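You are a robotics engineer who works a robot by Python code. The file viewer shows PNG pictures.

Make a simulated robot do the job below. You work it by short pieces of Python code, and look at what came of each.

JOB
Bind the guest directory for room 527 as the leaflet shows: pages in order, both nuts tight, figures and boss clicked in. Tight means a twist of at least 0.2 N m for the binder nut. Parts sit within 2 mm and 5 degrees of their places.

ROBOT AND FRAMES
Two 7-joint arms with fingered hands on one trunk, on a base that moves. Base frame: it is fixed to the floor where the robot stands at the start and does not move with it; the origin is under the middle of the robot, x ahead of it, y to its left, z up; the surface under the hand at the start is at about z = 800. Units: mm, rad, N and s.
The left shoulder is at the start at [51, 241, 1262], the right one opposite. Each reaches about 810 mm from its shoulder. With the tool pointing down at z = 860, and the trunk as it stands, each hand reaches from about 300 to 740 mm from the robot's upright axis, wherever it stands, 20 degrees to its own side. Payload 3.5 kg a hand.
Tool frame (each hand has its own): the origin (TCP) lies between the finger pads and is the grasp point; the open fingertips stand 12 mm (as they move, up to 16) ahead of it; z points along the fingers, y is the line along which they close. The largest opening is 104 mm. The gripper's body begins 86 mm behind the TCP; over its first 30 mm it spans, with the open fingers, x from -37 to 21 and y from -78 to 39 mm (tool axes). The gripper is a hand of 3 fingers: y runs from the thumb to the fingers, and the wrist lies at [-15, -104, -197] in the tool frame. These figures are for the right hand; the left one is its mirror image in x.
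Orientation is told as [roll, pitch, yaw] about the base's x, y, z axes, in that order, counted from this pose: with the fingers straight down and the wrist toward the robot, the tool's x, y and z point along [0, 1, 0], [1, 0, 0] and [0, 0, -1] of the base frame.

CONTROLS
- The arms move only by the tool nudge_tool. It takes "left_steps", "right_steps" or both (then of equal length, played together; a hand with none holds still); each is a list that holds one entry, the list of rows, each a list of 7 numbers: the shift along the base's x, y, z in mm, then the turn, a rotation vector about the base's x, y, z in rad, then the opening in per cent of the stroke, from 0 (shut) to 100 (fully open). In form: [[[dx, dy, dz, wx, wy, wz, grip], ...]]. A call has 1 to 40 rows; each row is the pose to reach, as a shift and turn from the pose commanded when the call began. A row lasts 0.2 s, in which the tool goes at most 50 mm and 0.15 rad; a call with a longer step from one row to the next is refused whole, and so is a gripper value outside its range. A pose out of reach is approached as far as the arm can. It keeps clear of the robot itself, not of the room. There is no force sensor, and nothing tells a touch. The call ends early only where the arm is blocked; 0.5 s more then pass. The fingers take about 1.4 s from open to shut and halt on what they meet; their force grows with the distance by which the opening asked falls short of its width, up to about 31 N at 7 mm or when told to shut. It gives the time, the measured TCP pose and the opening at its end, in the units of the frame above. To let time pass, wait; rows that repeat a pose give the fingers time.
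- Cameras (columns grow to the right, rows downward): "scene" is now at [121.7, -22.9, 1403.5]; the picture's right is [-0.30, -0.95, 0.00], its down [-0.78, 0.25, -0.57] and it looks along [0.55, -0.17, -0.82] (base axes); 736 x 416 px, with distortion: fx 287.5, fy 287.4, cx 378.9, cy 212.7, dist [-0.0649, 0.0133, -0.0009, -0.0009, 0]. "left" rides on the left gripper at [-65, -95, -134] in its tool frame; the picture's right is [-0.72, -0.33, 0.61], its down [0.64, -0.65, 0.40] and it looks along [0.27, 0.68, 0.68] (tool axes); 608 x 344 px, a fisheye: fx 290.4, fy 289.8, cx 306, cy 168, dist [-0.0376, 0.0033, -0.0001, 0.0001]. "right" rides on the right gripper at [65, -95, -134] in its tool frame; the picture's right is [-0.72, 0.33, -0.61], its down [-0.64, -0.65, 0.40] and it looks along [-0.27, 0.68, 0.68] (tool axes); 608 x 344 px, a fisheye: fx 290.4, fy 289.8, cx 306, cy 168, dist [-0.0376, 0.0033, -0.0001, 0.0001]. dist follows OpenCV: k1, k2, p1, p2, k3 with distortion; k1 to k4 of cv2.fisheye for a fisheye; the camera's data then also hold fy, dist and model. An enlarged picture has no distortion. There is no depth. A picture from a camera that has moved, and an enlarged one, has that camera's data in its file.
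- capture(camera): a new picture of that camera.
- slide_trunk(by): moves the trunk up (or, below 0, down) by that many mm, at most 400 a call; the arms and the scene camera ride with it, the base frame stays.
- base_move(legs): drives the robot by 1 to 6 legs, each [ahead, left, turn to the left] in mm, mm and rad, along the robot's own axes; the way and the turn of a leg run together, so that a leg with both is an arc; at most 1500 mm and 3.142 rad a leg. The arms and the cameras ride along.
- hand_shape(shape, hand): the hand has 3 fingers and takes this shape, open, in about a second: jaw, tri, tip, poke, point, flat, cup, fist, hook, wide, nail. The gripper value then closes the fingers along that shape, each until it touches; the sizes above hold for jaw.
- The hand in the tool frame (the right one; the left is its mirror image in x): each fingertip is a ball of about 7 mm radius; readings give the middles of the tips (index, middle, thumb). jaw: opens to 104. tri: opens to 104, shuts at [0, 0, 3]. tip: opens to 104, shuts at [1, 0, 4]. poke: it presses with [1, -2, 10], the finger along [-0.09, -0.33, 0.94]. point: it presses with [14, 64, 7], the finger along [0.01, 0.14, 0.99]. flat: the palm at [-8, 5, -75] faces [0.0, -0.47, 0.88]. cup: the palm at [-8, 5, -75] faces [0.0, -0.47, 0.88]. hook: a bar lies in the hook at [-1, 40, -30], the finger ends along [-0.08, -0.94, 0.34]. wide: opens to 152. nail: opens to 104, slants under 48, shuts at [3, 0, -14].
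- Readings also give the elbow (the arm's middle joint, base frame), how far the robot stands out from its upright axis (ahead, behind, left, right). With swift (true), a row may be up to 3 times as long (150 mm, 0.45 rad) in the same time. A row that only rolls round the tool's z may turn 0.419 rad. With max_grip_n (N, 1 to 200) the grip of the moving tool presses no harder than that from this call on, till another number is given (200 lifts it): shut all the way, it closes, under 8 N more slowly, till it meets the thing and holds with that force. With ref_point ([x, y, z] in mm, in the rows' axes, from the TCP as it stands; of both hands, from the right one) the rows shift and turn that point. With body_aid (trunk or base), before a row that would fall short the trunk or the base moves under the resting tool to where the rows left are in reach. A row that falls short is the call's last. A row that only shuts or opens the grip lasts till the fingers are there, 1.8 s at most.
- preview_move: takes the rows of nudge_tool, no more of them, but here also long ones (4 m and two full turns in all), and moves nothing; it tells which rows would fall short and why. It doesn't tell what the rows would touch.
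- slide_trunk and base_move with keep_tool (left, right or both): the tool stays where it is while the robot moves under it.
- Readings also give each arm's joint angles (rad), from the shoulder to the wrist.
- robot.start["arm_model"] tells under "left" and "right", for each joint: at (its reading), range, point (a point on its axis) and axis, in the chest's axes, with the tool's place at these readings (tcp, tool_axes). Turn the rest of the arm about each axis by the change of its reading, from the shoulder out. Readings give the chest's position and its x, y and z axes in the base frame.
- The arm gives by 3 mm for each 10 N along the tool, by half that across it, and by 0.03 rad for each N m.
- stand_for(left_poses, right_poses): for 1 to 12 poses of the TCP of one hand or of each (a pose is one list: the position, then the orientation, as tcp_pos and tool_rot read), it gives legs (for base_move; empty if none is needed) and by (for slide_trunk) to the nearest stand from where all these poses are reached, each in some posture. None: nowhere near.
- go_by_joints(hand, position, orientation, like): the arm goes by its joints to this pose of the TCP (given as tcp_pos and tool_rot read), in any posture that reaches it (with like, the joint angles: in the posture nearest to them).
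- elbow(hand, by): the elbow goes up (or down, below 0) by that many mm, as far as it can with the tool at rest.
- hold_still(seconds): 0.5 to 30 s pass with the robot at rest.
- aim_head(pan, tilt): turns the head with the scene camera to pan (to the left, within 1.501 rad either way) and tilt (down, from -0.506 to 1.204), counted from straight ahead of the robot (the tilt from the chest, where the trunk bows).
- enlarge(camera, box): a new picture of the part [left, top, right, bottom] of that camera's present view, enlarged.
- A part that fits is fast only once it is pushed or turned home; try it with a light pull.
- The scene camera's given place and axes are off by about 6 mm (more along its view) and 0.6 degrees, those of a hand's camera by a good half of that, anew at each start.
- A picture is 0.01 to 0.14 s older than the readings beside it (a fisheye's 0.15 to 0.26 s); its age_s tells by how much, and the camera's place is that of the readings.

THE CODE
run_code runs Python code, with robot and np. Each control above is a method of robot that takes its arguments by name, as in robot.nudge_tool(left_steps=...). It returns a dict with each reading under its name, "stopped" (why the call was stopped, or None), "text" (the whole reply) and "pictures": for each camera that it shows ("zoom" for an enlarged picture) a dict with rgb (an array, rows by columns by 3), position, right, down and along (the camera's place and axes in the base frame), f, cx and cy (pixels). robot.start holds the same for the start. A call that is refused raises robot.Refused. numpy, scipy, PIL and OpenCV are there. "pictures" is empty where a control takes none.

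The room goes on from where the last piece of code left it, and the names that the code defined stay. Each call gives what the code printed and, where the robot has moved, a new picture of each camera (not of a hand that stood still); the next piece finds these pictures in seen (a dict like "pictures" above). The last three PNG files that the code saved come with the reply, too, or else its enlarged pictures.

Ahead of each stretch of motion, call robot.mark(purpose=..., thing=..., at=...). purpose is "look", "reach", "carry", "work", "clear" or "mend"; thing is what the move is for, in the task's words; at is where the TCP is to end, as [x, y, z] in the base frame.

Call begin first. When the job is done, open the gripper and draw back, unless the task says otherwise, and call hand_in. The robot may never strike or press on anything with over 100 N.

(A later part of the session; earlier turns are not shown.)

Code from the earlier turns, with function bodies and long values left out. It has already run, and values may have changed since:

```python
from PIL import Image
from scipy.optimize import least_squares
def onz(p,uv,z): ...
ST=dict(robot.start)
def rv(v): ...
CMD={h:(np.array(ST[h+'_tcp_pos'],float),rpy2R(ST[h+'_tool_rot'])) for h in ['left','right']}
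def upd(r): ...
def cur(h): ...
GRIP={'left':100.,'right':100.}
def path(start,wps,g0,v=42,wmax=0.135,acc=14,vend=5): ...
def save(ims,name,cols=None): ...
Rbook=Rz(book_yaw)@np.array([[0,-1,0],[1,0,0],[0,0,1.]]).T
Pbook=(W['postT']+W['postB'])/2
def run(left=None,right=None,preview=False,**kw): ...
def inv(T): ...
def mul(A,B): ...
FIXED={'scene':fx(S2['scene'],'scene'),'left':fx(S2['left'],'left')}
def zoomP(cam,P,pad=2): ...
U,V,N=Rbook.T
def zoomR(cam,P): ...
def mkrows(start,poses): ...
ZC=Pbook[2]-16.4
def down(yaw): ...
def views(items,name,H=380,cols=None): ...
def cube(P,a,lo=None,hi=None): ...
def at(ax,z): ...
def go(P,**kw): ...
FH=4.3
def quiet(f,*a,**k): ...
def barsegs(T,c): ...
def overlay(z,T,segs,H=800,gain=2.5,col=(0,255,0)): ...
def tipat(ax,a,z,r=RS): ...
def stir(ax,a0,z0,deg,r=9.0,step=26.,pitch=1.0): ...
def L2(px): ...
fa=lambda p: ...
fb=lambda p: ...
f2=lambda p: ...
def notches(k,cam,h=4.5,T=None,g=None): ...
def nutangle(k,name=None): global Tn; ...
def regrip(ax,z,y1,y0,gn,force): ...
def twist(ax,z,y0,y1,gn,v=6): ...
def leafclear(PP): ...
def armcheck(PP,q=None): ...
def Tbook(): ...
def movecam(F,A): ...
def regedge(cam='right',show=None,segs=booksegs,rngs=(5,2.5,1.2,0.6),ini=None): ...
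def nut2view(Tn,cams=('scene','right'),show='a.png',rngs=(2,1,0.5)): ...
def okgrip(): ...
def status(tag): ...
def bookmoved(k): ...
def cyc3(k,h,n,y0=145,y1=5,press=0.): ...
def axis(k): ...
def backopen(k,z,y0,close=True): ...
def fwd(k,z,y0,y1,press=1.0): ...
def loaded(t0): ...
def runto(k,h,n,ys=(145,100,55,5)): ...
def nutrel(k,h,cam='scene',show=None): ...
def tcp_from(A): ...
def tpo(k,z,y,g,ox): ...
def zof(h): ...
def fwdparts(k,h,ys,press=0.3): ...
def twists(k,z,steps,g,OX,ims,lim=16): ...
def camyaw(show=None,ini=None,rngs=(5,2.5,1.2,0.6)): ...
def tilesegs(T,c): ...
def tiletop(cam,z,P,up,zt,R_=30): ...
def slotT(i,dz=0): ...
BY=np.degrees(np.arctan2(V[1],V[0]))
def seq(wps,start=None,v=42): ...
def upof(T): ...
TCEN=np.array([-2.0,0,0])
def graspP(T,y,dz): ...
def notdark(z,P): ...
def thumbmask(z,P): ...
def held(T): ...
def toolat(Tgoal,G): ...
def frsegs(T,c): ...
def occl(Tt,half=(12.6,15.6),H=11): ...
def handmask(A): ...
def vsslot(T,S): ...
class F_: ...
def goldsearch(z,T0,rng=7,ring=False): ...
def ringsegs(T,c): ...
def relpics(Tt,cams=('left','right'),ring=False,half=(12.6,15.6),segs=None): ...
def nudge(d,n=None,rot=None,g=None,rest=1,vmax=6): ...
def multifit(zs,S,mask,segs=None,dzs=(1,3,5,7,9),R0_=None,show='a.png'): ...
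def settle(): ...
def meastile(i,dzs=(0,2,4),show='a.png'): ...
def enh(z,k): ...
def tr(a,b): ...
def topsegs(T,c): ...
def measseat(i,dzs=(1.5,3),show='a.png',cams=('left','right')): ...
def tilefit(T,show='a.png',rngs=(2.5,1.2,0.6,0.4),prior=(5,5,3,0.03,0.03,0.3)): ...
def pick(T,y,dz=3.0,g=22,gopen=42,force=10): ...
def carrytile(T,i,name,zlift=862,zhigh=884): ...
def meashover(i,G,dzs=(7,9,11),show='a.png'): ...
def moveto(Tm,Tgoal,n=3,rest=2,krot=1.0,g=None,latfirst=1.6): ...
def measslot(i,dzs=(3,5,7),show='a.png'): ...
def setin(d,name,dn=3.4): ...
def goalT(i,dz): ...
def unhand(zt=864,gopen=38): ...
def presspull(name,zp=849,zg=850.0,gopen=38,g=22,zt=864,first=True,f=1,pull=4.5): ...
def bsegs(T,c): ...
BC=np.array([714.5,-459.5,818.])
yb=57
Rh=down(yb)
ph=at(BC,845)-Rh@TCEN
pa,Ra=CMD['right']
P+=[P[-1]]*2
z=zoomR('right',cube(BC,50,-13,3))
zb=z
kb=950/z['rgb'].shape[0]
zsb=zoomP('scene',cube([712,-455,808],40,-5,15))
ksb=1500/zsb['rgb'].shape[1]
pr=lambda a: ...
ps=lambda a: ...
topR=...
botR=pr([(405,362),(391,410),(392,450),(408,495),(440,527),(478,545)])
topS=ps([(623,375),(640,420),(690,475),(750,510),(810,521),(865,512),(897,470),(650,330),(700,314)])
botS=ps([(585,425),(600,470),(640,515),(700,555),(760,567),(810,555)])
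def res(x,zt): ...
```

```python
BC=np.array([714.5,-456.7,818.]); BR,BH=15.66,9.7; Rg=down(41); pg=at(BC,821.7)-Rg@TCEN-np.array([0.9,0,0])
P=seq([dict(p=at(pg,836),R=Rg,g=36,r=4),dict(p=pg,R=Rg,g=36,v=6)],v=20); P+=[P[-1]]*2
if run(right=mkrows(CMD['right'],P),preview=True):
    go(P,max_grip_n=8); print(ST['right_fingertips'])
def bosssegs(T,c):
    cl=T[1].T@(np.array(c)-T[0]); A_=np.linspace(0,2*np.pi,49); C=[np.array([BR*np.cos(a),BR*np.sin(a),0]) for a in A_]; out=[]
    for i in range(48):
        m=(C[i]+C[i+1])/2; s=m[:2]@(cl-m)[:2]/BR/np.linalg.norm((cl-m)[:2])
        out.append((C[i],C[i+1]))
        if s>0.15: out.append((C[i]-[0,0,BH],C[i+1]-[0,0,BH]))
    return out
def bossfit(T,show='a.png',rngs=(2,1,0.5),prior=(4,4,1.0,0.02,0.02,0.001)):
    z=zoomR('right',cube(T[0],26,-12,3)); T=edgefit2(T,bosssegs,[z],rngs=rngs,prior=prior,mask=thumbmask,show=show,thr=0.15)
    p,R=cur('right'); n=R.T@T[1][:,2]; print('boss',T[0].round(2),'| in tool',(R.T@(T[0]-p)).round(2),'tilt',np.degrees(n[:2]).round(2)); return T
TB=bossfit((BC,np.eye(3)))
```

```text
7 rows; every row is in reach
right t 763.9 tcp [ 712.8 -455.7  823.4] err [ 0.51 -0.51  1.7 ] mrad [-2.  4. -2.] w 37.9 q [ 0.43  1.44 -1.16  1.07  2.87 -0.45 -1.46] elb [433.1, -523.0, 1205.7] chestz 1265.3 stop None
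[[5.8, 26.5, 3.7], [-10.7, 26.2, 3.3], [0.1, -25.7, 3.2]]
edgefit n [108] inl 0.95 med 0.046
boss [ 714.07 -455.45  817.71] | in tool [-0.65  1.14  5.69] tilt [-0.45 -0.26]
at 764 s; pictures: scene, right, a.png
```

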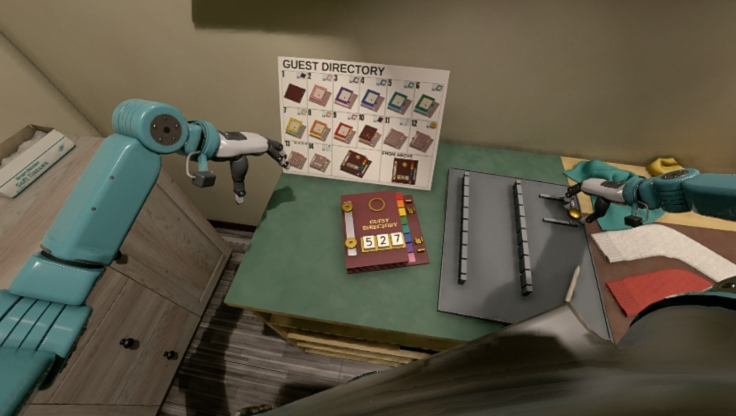

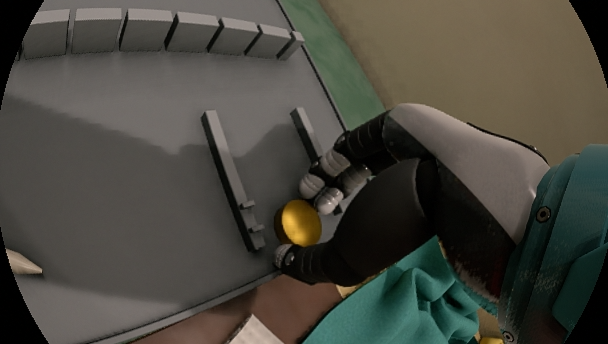

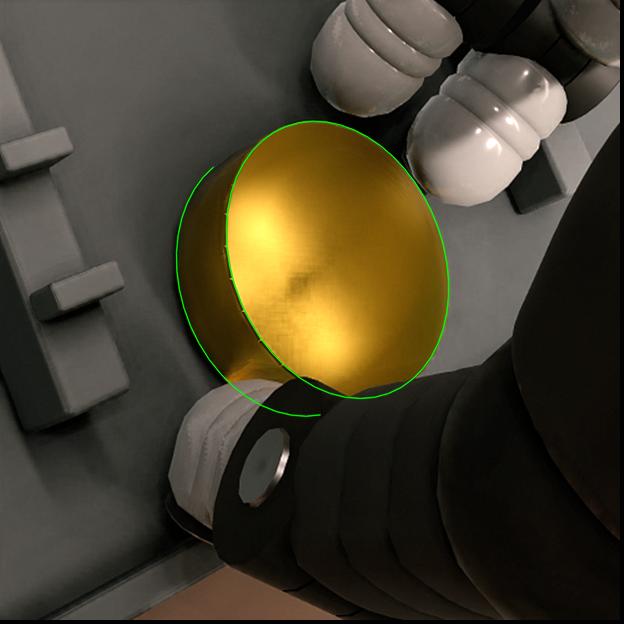

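```python
pa,Ra=CMD['right']; pc=pa+Ra[:,1]*1.3+np.array([-0.3,0.8,0])
go([(pc+[0,0,0.8],Ra,32),(pc+[0,0,0.4],Ra,30.5),(pc,Ra,30.5),(pc-[0,0,0.4],Ra,30.5),(pc-[0,0,0.4],Ra,30.5)],max_grip_n=8); print(ST['right_fingertips'])
TB=bossfit(TB)
```

```text
right t 765.4 tcp [ 713.3 -453.5  821. ] err [ 0.33  0.04 -0.3 ] mrad [-1.  2.  1.] w 32.0 q [ 0.32  1.43 -1.01  1.08  2.8  -0.46 -1.42] elb [432.0, -524.5, 1199.9] chestz 1262.4 stop None
[[5.7, 23.5, 4.4], [-11.3, 23.7, 4.7], [-0.4, -22.6, 1.8]]
edgefit n [79] inl 0.95 med 0.064
boss [ 717.93 -456.16  818.43] | in tool [-5.04  1.75  2.56] tilt [-0.18 -0.53]
at 765 s; pictures: scene, right, a.png
```

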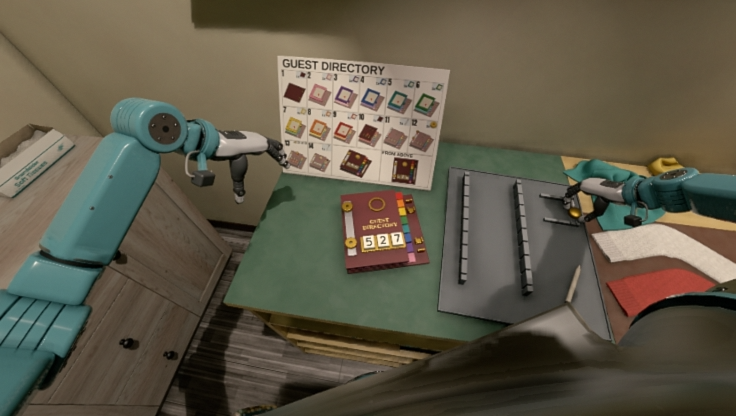

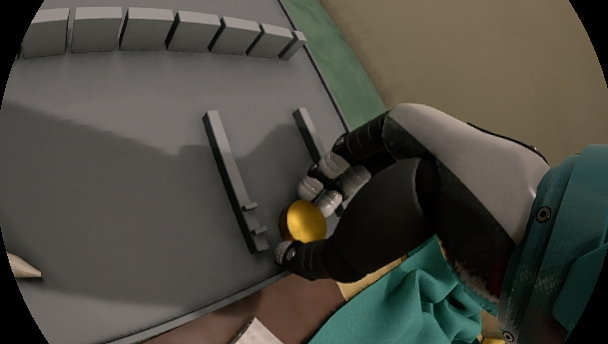

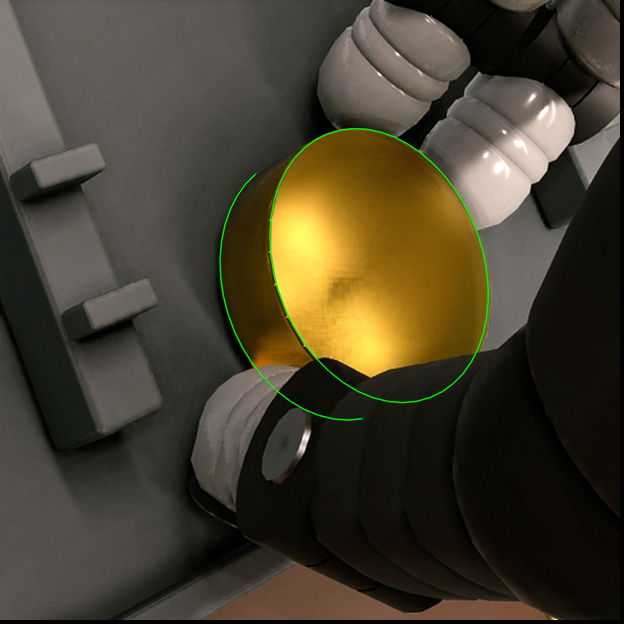

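```python
pa,Ra=CMD['right']; pc=pa-Ra[:,0]*2.0+Ra[:,1]*1.0+[0,0,0.3]
go([(pc,Ra,30.5),(pc,Ra,30.5),(pc,Ra,26)]+[(pc,Ra,22)]*3,max_grip_n=9); print(ST['right_fingertips'])
TB=bossfit((cur('right')[0]+cur('right')[1]@[-2.8,0.5,3],np.eye(3)))
```

```text
right t 767.0 tcp [ 716.3 -454.2  820.5] err [ 1.26  0.19 -1.1 ] mrad [-1.  2.  1.] w 25.7 q [ 0.33  1.43 -1.01  1.06  2.78 -0.47 -1.41] elb [433.8, -520.3, 1196.6] chestz 1262.4 stop None
[[6.2, 19.5, 4.0], [-11.0, 20.4, 3.3], [0.5, -19.9, 2.7]]
edgefit n [74] inl 0.92 med 0.058
boss [ 719.85 -454.27  817.42] | in tool [-2.39  2.64  3.07] tilt [-0.38  0.48]
at 767 s; pictures: scene, right, a.png
```

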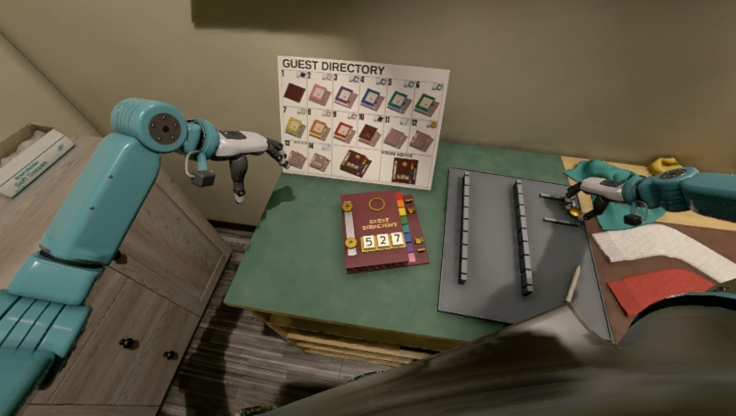

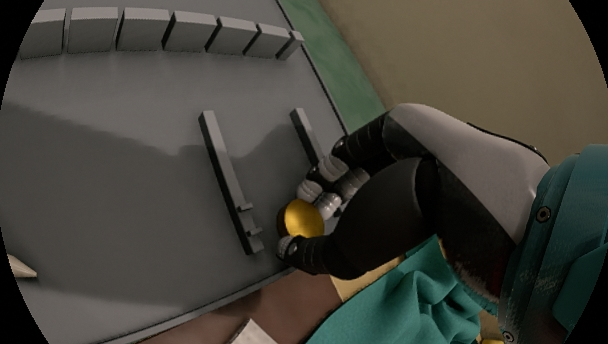

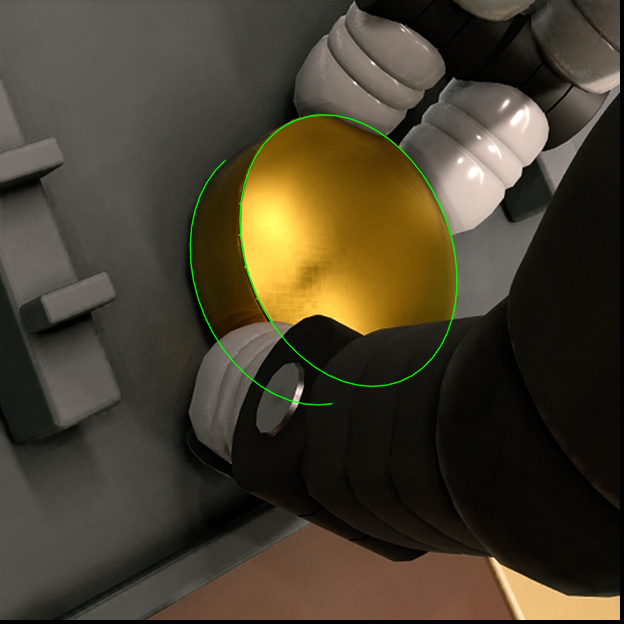

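```python
GB=(np.array([-2.4,2.4,3.1]),np.eye(3))
def ringT(dz=0): return (at(Pbook+U*72+V*57.2,ZC+11.7+dz),Rbook.copy())
Rh=down(BY); ph=ringT(9.5)[0]+np.array([0.3,2.2,0.8])-Rh@GB[0]
pa=CMD['right'][0]
P=path(CMD['right'],[dict(p=at(pa,840),v=9,r=8),dict(p=at(pa,888),r=30),dict(p=np.array([590,-130,895.]),R=down(30),r=80),dict(p=at(ph,886),R=Rh,r=22),dict(p=ph,R=Rh,v=12)],GRIP['right'],v=42); P+=[P[-1]]*2
armcheck(P)
if run(right=mkrows(CMD['right'],P),preview=True):
    robot.mark(purpose='carry',thing='boss',at=[float(x) for x in ph-[0,0,9]]); go(P)
    TB=bossfit((cur('right')[0]+cur('right')[1]@GB[0],np.eye(3)))
    views([('left',cube(ringT()[0],30,-10,14)),('right',cube(ringT()[0],30,-10,14))],'b.png',H=700)
```

```text
left clear 133 leaflet 76 ik err 381.9 max joint speed 2.3 min|q6| 0.04 q end [-1.15  2.57  0.87  2.24  2.86  1.43 -0.97] elbow [ 534. -271. 1332.]
21 rows; every row is in reach
right t 772.9 tcp [575.5  45.  857.8] err [0.14 0.23 0.52] mrad [-2.  2.  3.] w 26.1 q [ 0.5   0.26 -0.63  1.67 -0.01 -1.41  0.81] elb [390.9, -268.1, 1001.4] chestz 1265.3 stop None
edgefit n [74] inl 0.81 med 0.077
boss [578.37  44.73 854.06] | in tool [-1.42  2.52  3.74] tilt [-0.97  0.83]
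at 773 s; pictures: scene, right, a.png, b.png
```

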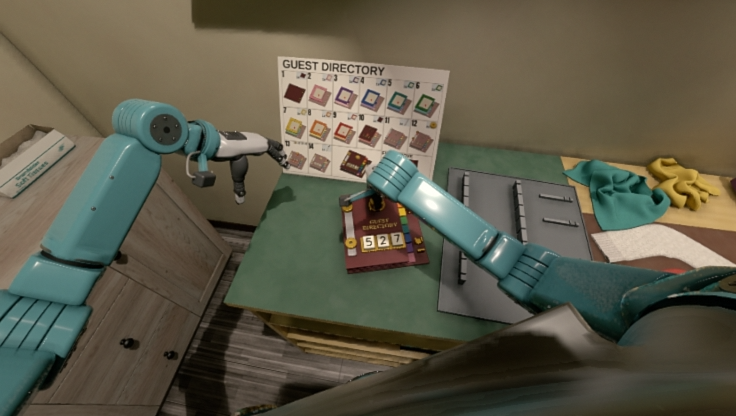

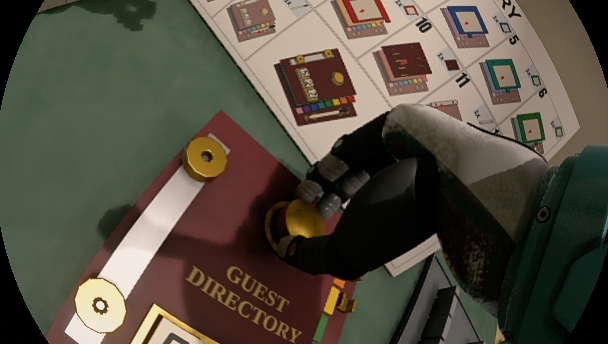

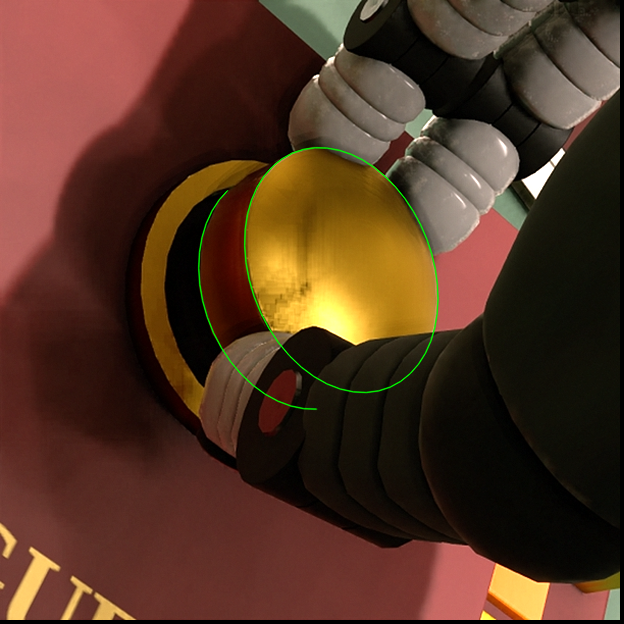

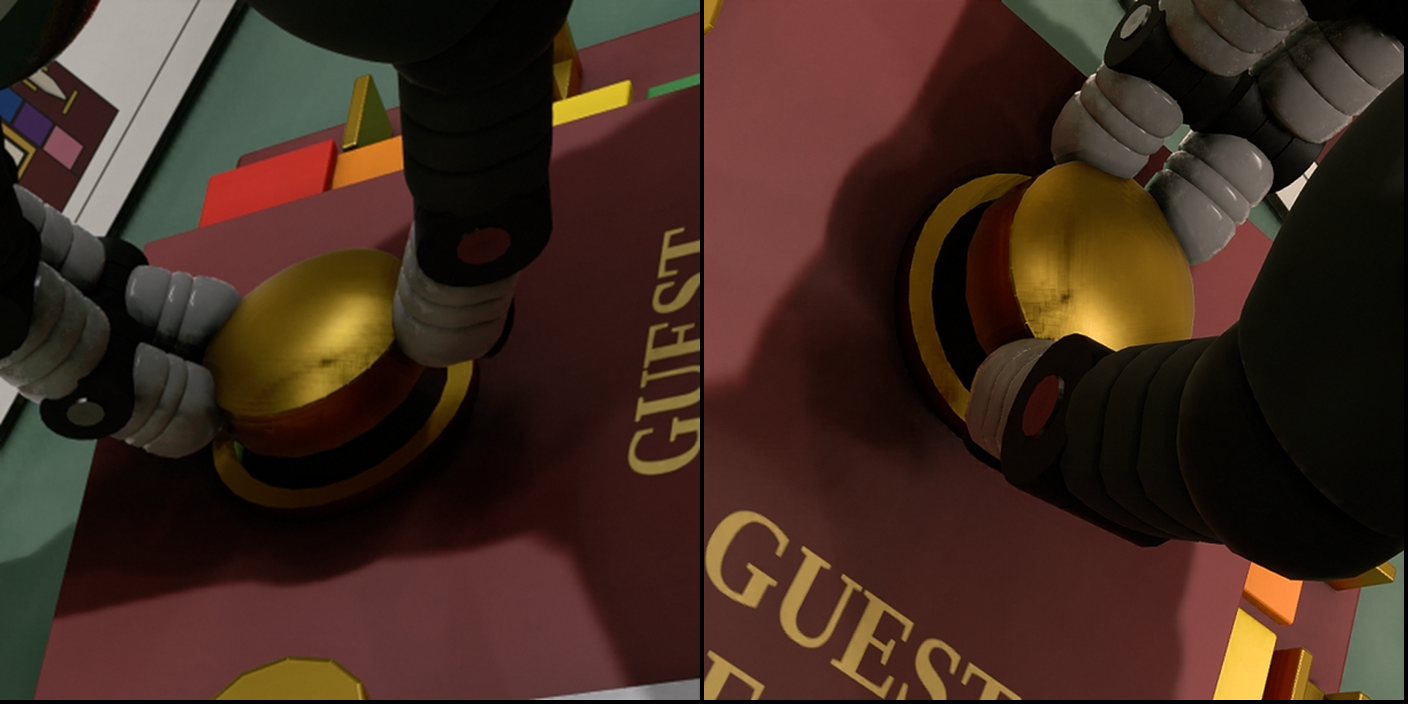

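```python
def bossmask(Tb_,A=None):
    def m(z,P):
        o=np.array(z['position']); ok=np.ones(len(P),bool)
        for hh in (1.5,-3,-7,-BH-0.5):
            zz=Tb_[0][2]+hh; Q=o+(P-o)*((zz-o[2])/(P[:,2]-o[2]))[:,None]; ok&=(np.linalg.norm(Q[:,:2]-Tb_[0][:2],axis=1)>BR+1.0)|(zz<P[:,2])
        return ok
    return m
def measboss(dzs=(7,9,11),show='a.png',cams=('left','right'),segs=None):
    out=[];ims=[]; RT=ringT(); hh=ZC-848.58+FH; Tg=ringT(dzs[1]); Ar=None
    for c in cams:
        zf=zoomP if c in FIXED else zoomR; off=np.array([0.3,2.2,0.8]) if c=='right' else np.zeros(3)
        zb=zf(c,cube(RT[0]+off,27,-10,14)); T0=(Pbook+off,Rbook.copy()); sc=0
        if c=='right': T0,sc=goldsearch(zb,T0,rng=4,ring=True) if False else (T0,0)
        bm=bossmask((Tg[0]+off,Tg[1])); tm=(lambda z,P:thumbmask(z,P)) if c=='right' else (lambda z,P:thumbmask(movecam(z,(np.array([0.3,2.2,0.8]),np.eye(3))),P+[0.3,2.2,0.8]))
        best=None
        for du,dv in ([(0,0)] if c!='right' else [(0,0),(1.5,0),(-1.5,0),(0,1.5),(0,-1.5)]):
            Tb_,o=quiet(edgefit2,(T0[0]+U*du+V*dv,T0[1]),ringsegs,[zb],rngs=(1.2,0.6,0.4),prior=(2,2,0.3,0.0005,0.0005,0.0005),step=0.8,mask=lambda z,P:bm(z,P)&tm(z,P),thr=0.15); s_=np.exp(-(F_.r*0.12/0.15)**2).sum()
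            if best is None or s_>best[0]: best=(s_,Tb_,o)
        _,Tb_,o=best; cen=np.array([72,57.2,hh]); print(c,o.strip(),'ring seen at',((Tb_[0]+Tb_[1]@cen)-(Pbook+Rbook@cen)).round(2)); ims.append(overlay(zb,Tb_,ringsegs,600,2.2))
        A=mul((Pbook,Rbook),inv(Tb_)); out.append(movecam(zb,A))
        if c=='right': Ar=A
    save(ims,'b.png')
    Tm,o=quiet(multifit,out,RT,handmask(Ar),segs=segs or bosssegs,dzs=dzs,show=show); print(o.strip())
    d=Rbook.T@(Tm[0]-Tm[1][:,2]*BH-(RT[0]-N*BH)); n=Rbook.T@Tm[1][:,2]; print('boss bottom vs ring (u,v,z)',d.round(2),'lean u,v',np.degrees(n[:2]).round(2)); return d,n,Tm
d,n,Tm=measboss()
```

```text
left edgefit n [117] inl 0.97 med 0.062 ring seen at [0.47 0.26 0.03]
right edgefit n [92] inl 1.0 med 0.066 ring seen at [0.18 3.08 0.77]
7 107 edgefit n [98, 75] inl 0.83 med 0.092 [-0.5  -0.39  9.87]
9 107 edgefit n [97, 75] inl 0.84 med 0.082 [-0.51 -0.39  9.89]
11 107 edgefit n [97, 74] inl 0.84 med 0.081 [-0.52 -0.41  9.9 ]
boss bottom vs ring (u,v,z) [-0.87 -0.66  9.93] lean u,v [1.94 1.46]
at 773 s; pictures: b.png, a.png
```

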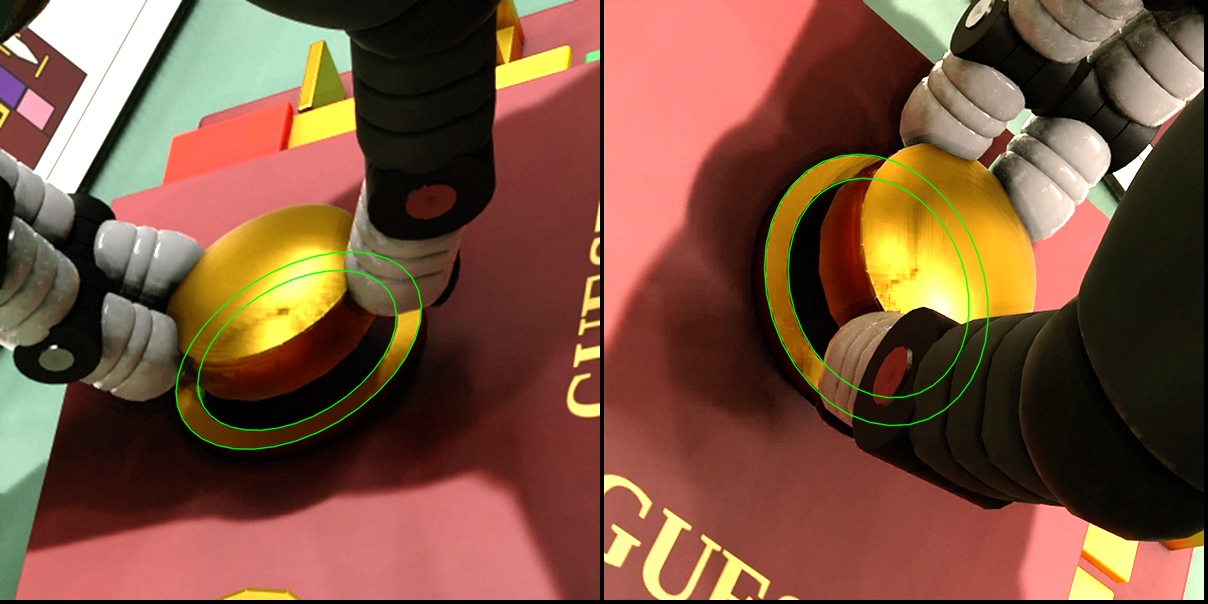

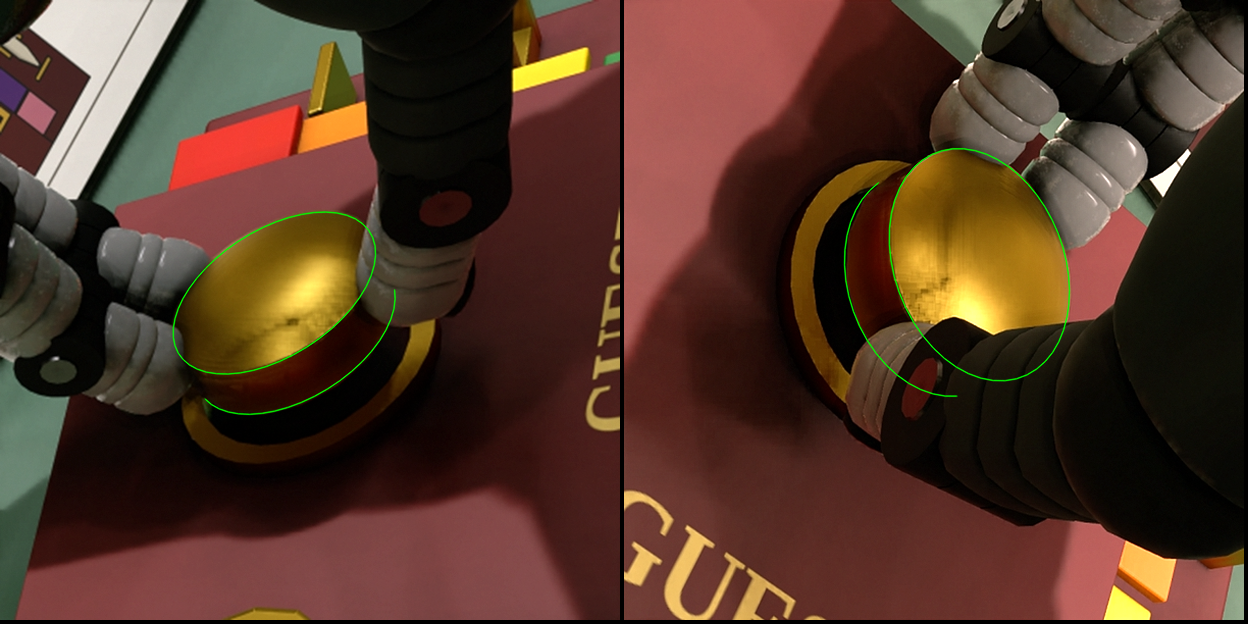

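```python
def movebossto(d,n,dz,n_=4,krot=0.6,rest=2):
    pa,Ra=CMD['right']; w=np.cross(Rbook@n,N)*krot; c=ringT()[0]-N*BH+Rbook@d+[0.3,2.2,0.8]
    pn=c+(Rbook@[-d[0],-d[1],dz-d[2]])+rv(w)@(pa-c); dd=pn-pa; g=GRIP['right']
    s=np.arange(1,n_+1)/n_; sl=np.minimum(s*2.5,1); P=[(pa+dd*[b,b,a],rv(w*b)@Ra,g) for a,b in zip(s,sl)]; return go(P+[P[-1]]*rest)
movebossto(d,n,3.6)
d,n,Tm=measboss(dzs=(2,3.6,5))
```

```text
right t 774.2 tcp [576.9  43.2 852.1] err [ 0.85 -1.19  1.22] mrad [-1.  1.  2.] w 26.4 q [ 0.5   0.26 -0.64  1.66 -0.04 -1.39  0.82] elb [388.4, -268.8, 1003.1] chestz 1265.3 stop None
left edgefit n [89] inl 0.99 med 0.064 ring seen at [0.49 0.28 0.  ]
right edgefit n [97] inl 0.98 med 0.041 ring seen at [0.01 4.01 0.78]
2 84 edgefit n [98, 75] inl 0.72 med 0.137 [-1.08 -1.75  4.19]
3.6 121 edgefit n [99, 83] inl 0.87 med 0.07 [1.23 0.28 3.39]
5 121 edgefit n [99, 83] inl 0.87 med 0.07 [1.23 0.27 3.4 ]
boss bottom vs ring (u,v,z) [1.25 0.2  3.38] lean u,v [-0.06  0.5 ]
at 774 s; pictures: scene, right, b.png, a.png
```

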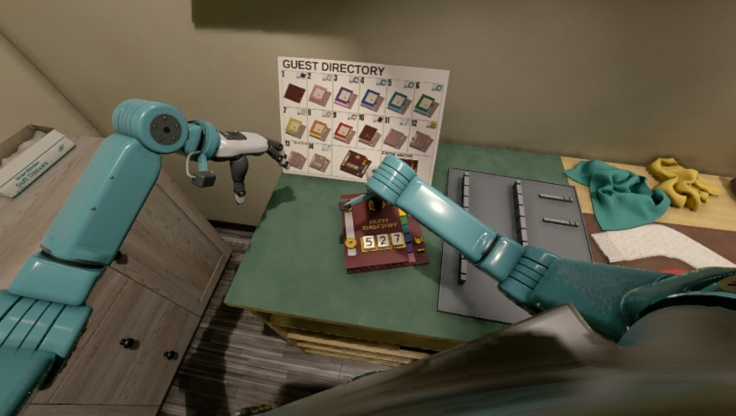

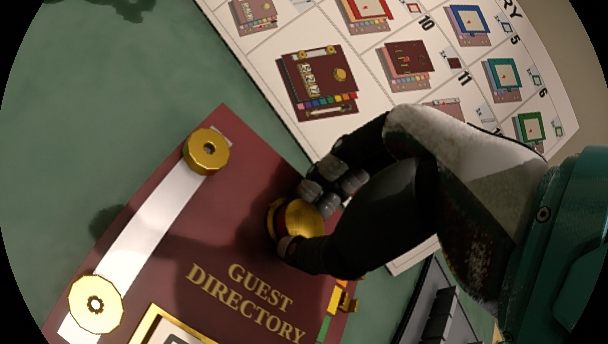

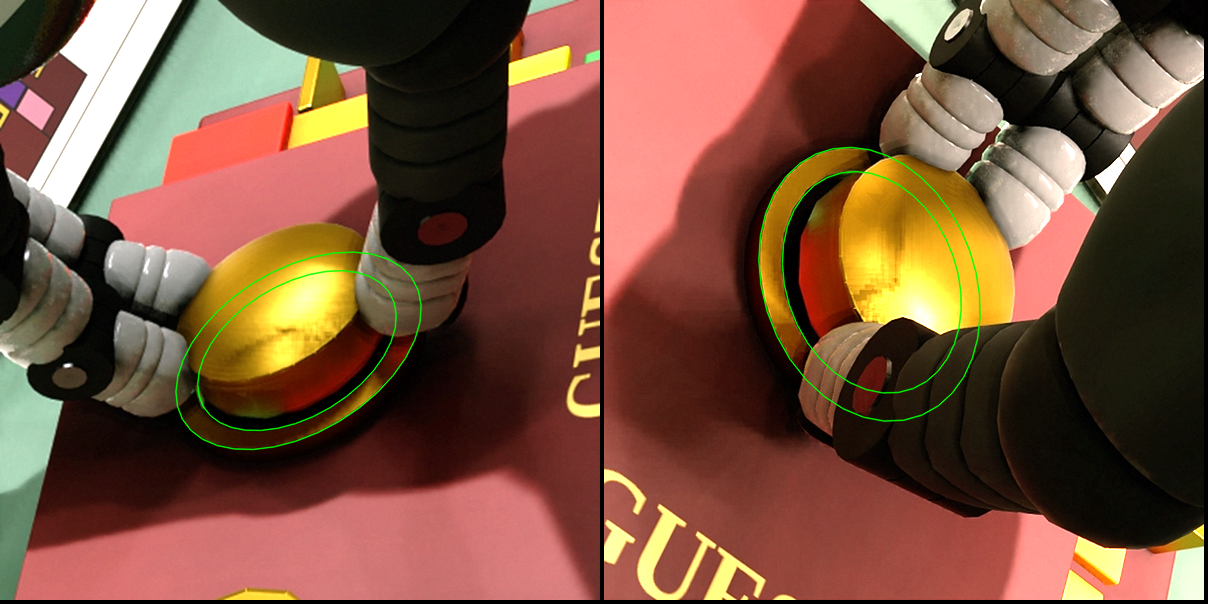

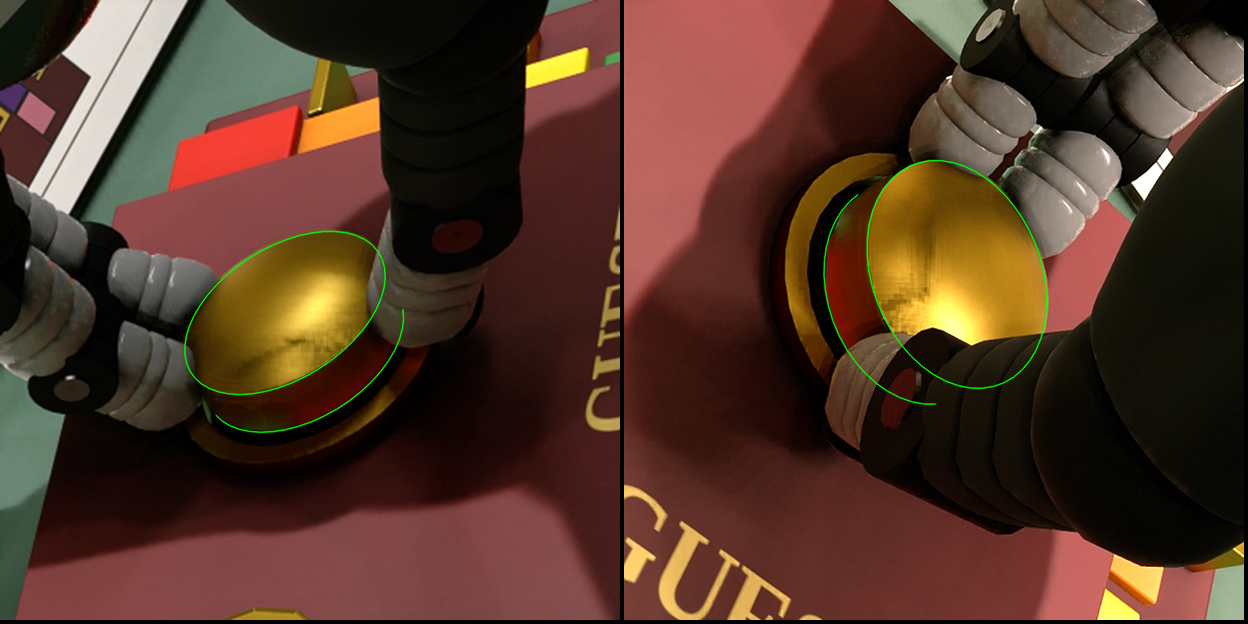

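```python
pa,Ra=CMD['right']; pc=pa-U*1.1-V*0.2
go([(pc-[0,0,dz],Ra,22) for dz in (0,0.2,1.0,2.0,3.0,4.2,4.2,4.2)])
d,n,Tm=measboss(dzs=(0,1.3,2.6))
```

```text
right t 775.9 tcp [577.4  44.9 849.2] err [ 1.98 -0.42  2.52] mrad [-0. -4.  3.] w 27.2 q [ 0.49  0.26 -0.64  1.65 -0.05 -1.38  0.82] elb [389.1, -269.0, 1000.2] chestz 1265.4 stop None
left edgefit n [95] inl 0.91 med 0.009 ring seen at [0.65 0.46 0.01]
right edgefit n [79] inl 0.99 med 0.043 ring seen at [0.24 2.67 0.77]
0 109 edgefit n [102, 73] inl 0.82 med 0.087 [-0.26  0.32  1.83]
1.3 108 edgefit n [102, 73] inl 0.81 med 0.083 [-0.27  0.3   1.85]
2.6 107 edgefit n [102, 73] inl 0.82 med 0.09 [-0.28  0.29  1.86]
boss bottom vs ring (u,v,z) [-0.03  0.41  1.82] lean u,v [-1.3  -0.49]
at 776 s; pictures: scene, b.png, a.png
```

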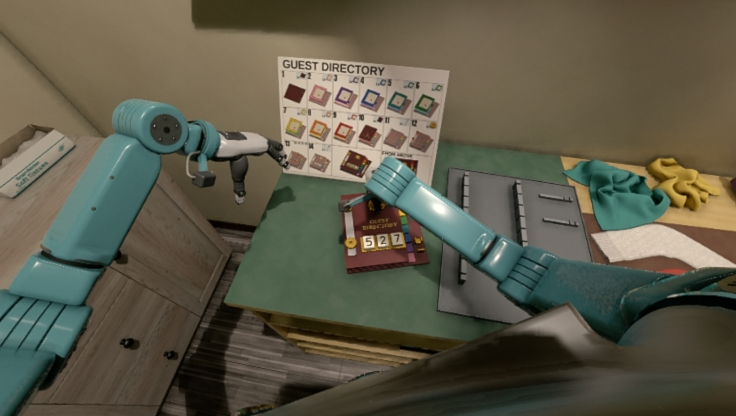

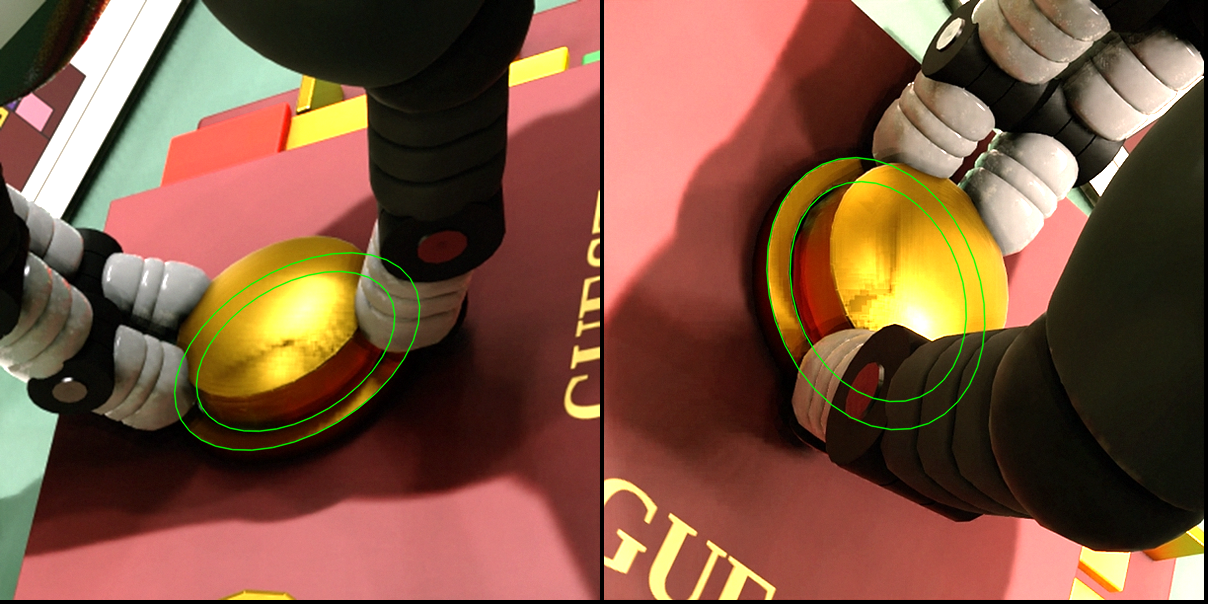

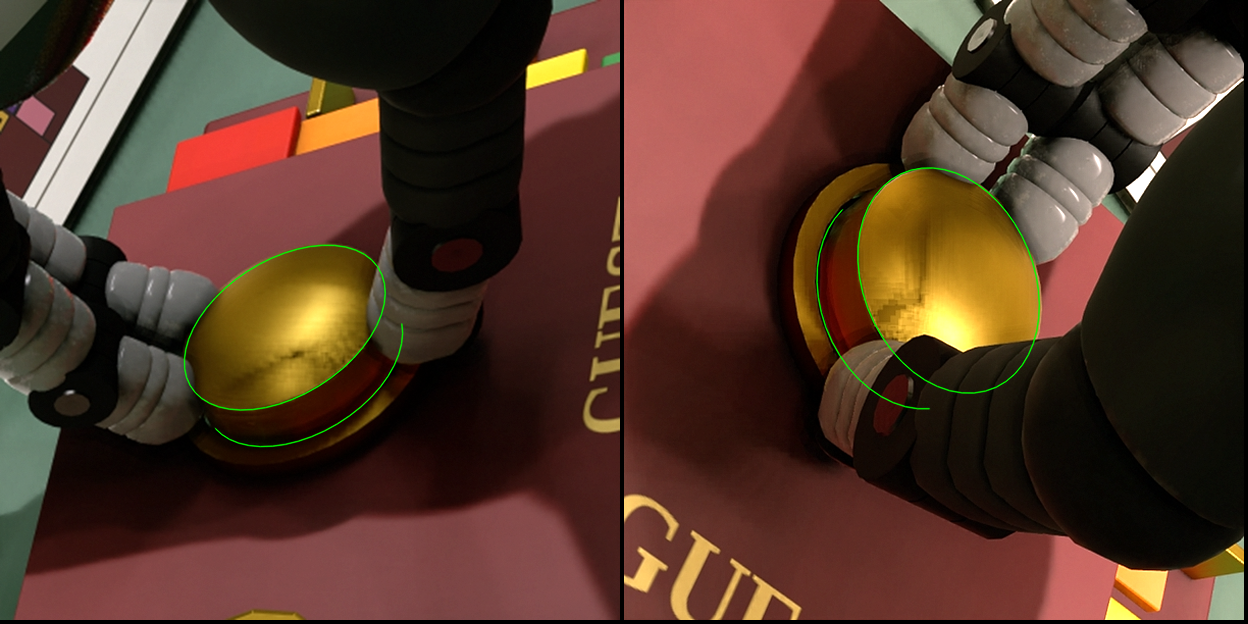

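```python
def bosstop(T,c):
    cl=T[1].T@(np.array(c)-T[0]); A_=np.linspace(0,2*np.pi,49); C=[np.array([BR*np.cos(a),BR*np.sin(a),0]) for a in A_]; out=[]
    for i in range(48):
        m=(C[i]+C[i+1])/2; s=m[:2]@(cl-m)[:2]/BR/np.linalg.norm((cl-m)[:2])
        if s>-0.6: out.append((C[i],C[i+1]))
    return out
measboss(dzs=(0,1.3,2.6),segs=bosstop,show=None)
pa,Ra=CMD['right']; pd=at(pa,849.0); pe=pd+V*1.5
P=[(pd,Ra,29),(pd+[0,0,0.7],Ra,34),(pd+[0,0,3],Ra,39),(at(pe,860),Ra,39),(at(pe,867),Ra,31),(at(pe,867),Ra,18),(at(pe,867),Ra,6),(at(pe,867),Ra,6)]
go(P)
d,n,Tm=measboss(dzs=(0,1.3,2.6),segs=bosstop)
```

```text
left edgefit n [96] inl 0.88 med 0.05 ring seen at [0.66 0.47 0.01]
right edgefit n [79] inl 0.99 med 0.041 ring seen at [0.26 2.68 0.76]
0 57 edgefit n [40, 34] inl 0.95 med 0.059 [-0.21  0.29  1.53]
1.3 57 edgefit n [41, 34] inl 0.92 med 0.053 [-0.19  0.31  1.55]
2.6 56 edgefit n [40, 34] inl 0.95 med 0.049 [-0.21  0.29  1.56]
boss bottom vs ring (u,v,z) [-0.04  0.38  1.59] lean u,v [-0.76 -0.11]
right t 780.1 tcp [577.7  45.1 867.3] err [ 0.91 -0.83  0.3 ] mrad [-1.  1.  1.] w 7.6 q [ 0.51  0.26 -0.63  1.69 -0.03 -1.44  0.81] elb [390.7, -264.8, 1000.9] chestz 1265.3 stop None
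left edgefit n [134] inl 0.96 med 0.065 ring seen at [0.43 0.34 0.06]
right edgefit n [140] inl 0.92 med 0.074 ring seen at [-0.55  2.83  0.63]
0 83 edgefit n [59, 59] inl 0.87 med 0.068 [-0.16 -0.31  1.11]
1.3 83 edgefit n [59, 59] inl 0.87 med 0.061 [-0.16 -0.31  1.12]
2.6 82 edgefit n [59, 59] inl 0.86 med 0.068 [-0.17 -0.32  1.13]
boss bottom vs ring (u,v,z) [-0.29 -0.65  1.1 ] lean u,v [0.5  1.67]
at 780 s; pictures: scene, right, b.png, a.png
```

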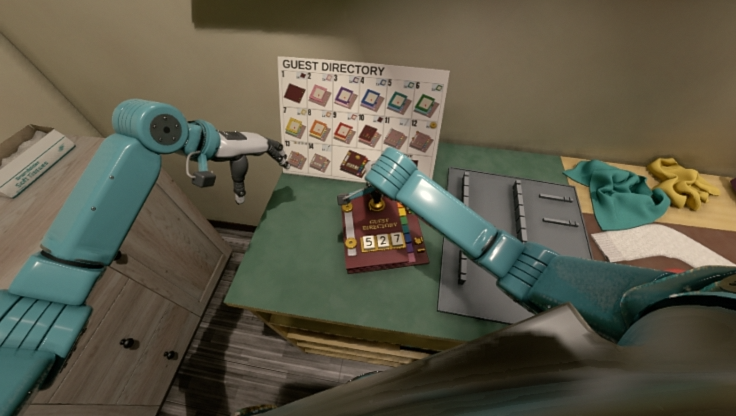

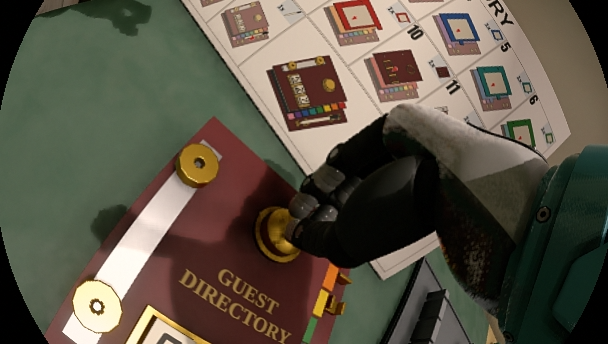

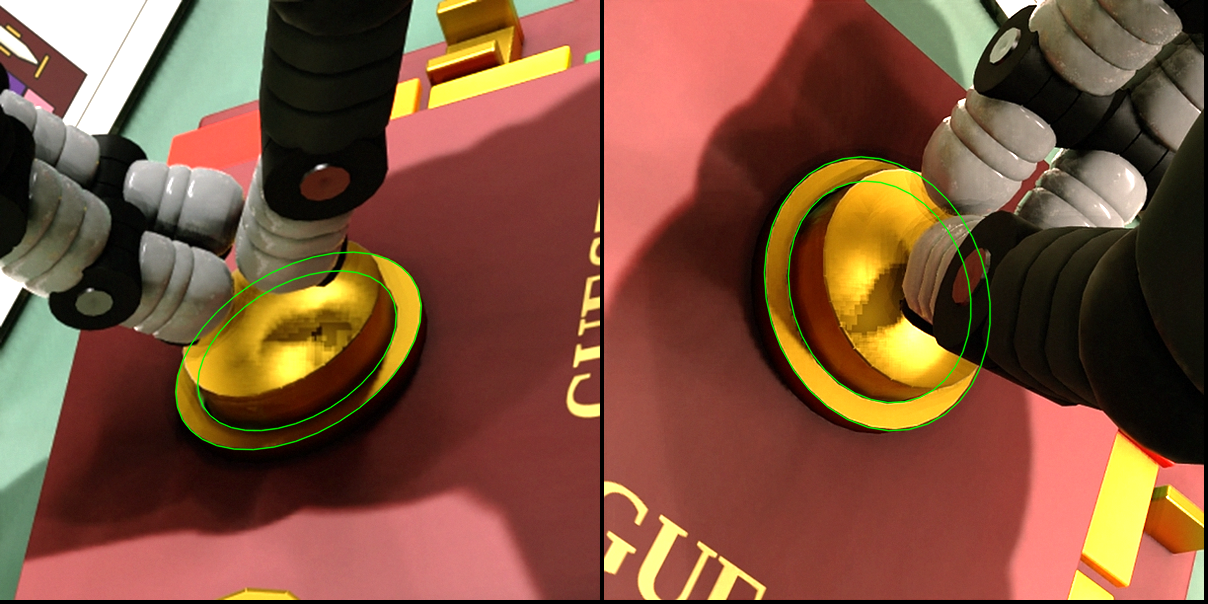

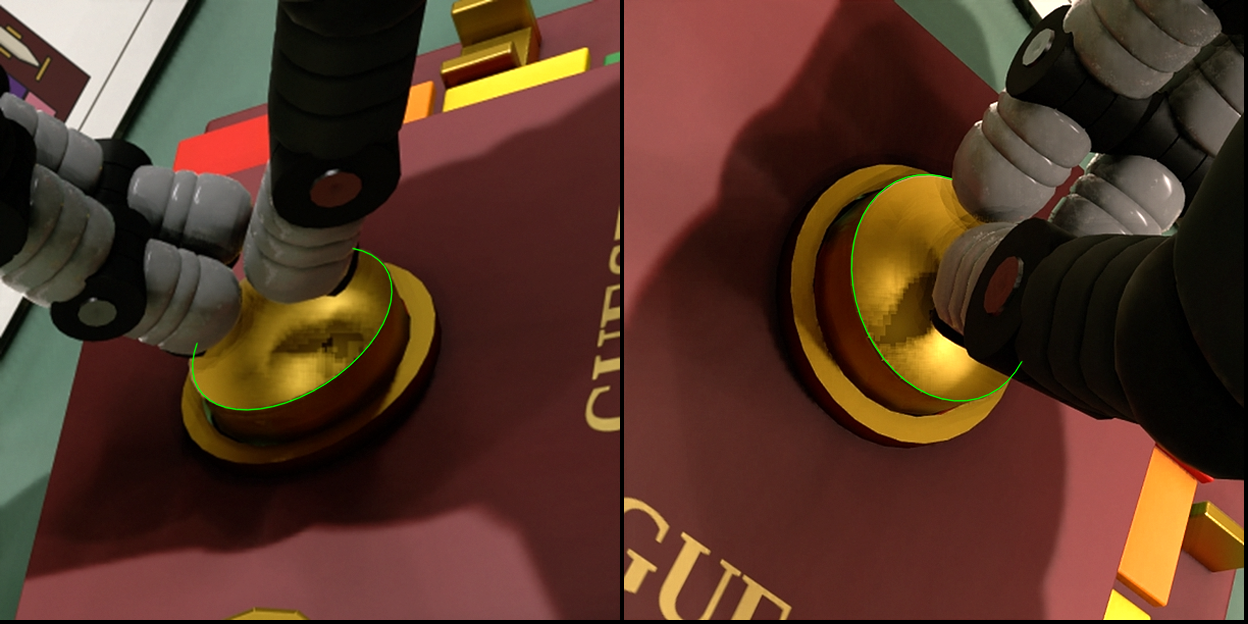

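```python
pa,Ra=CMD['right']; robot.mark(purpose='work',thing='boss',at=[float(x) for x in at(pa,851.5)])
go([(at(pa,zz),Ra,3) for zz in list(np.linspace(867,851,8)[1:])+[851,851]],max_grip_n=20); print(ST['right_fingertips'])
d,n,Tm=measboss(dzs=(-0.5,0.5,1.5),segs=bosstop)
```

```text
right t 782.1 tcp [578.5  46.7 859.6] err [1.71 0.77 8.6 ] mrad [ 4. -0.  3.] w 3.8 q [ 0.52  0.27 -0.65  1.67 -0.03 -1.41  0.82] elb [393.6, -266.9, 1003.0] chestz 1264.2 stop None
[[6.5, 7.7, 3.9], [-10.5, 8.0, 3.9], [0.0, -9.8, 2.7]]
left edgefit n [121] inl 0.96 med 0.061 ring seen at [1.2  1.03 0.03]
right edgefit n [116] inl 1.0 med 0.03 ring seen at [0.22 2.81 0.82]
-0.5 61 edgefit n [43, 38] inl 0.98 med 0.061 [-0.34  0.06 -0.23]
0.5 60 edgefit n [43, 38] inl 0.98 med 0.061 [-0.34  0.07 -0.24]
1.5 60 edgefit n [43, 38] inl 0.98 med 0.062 [-0.35  0.05 -0.21]
boss bottom vs ring (u,v,z) [-0.59 -0.08 -0.4 ] lean u,v [1.45 0.86]
at 782 s; pictures: scene, right, b.png, a.png
```

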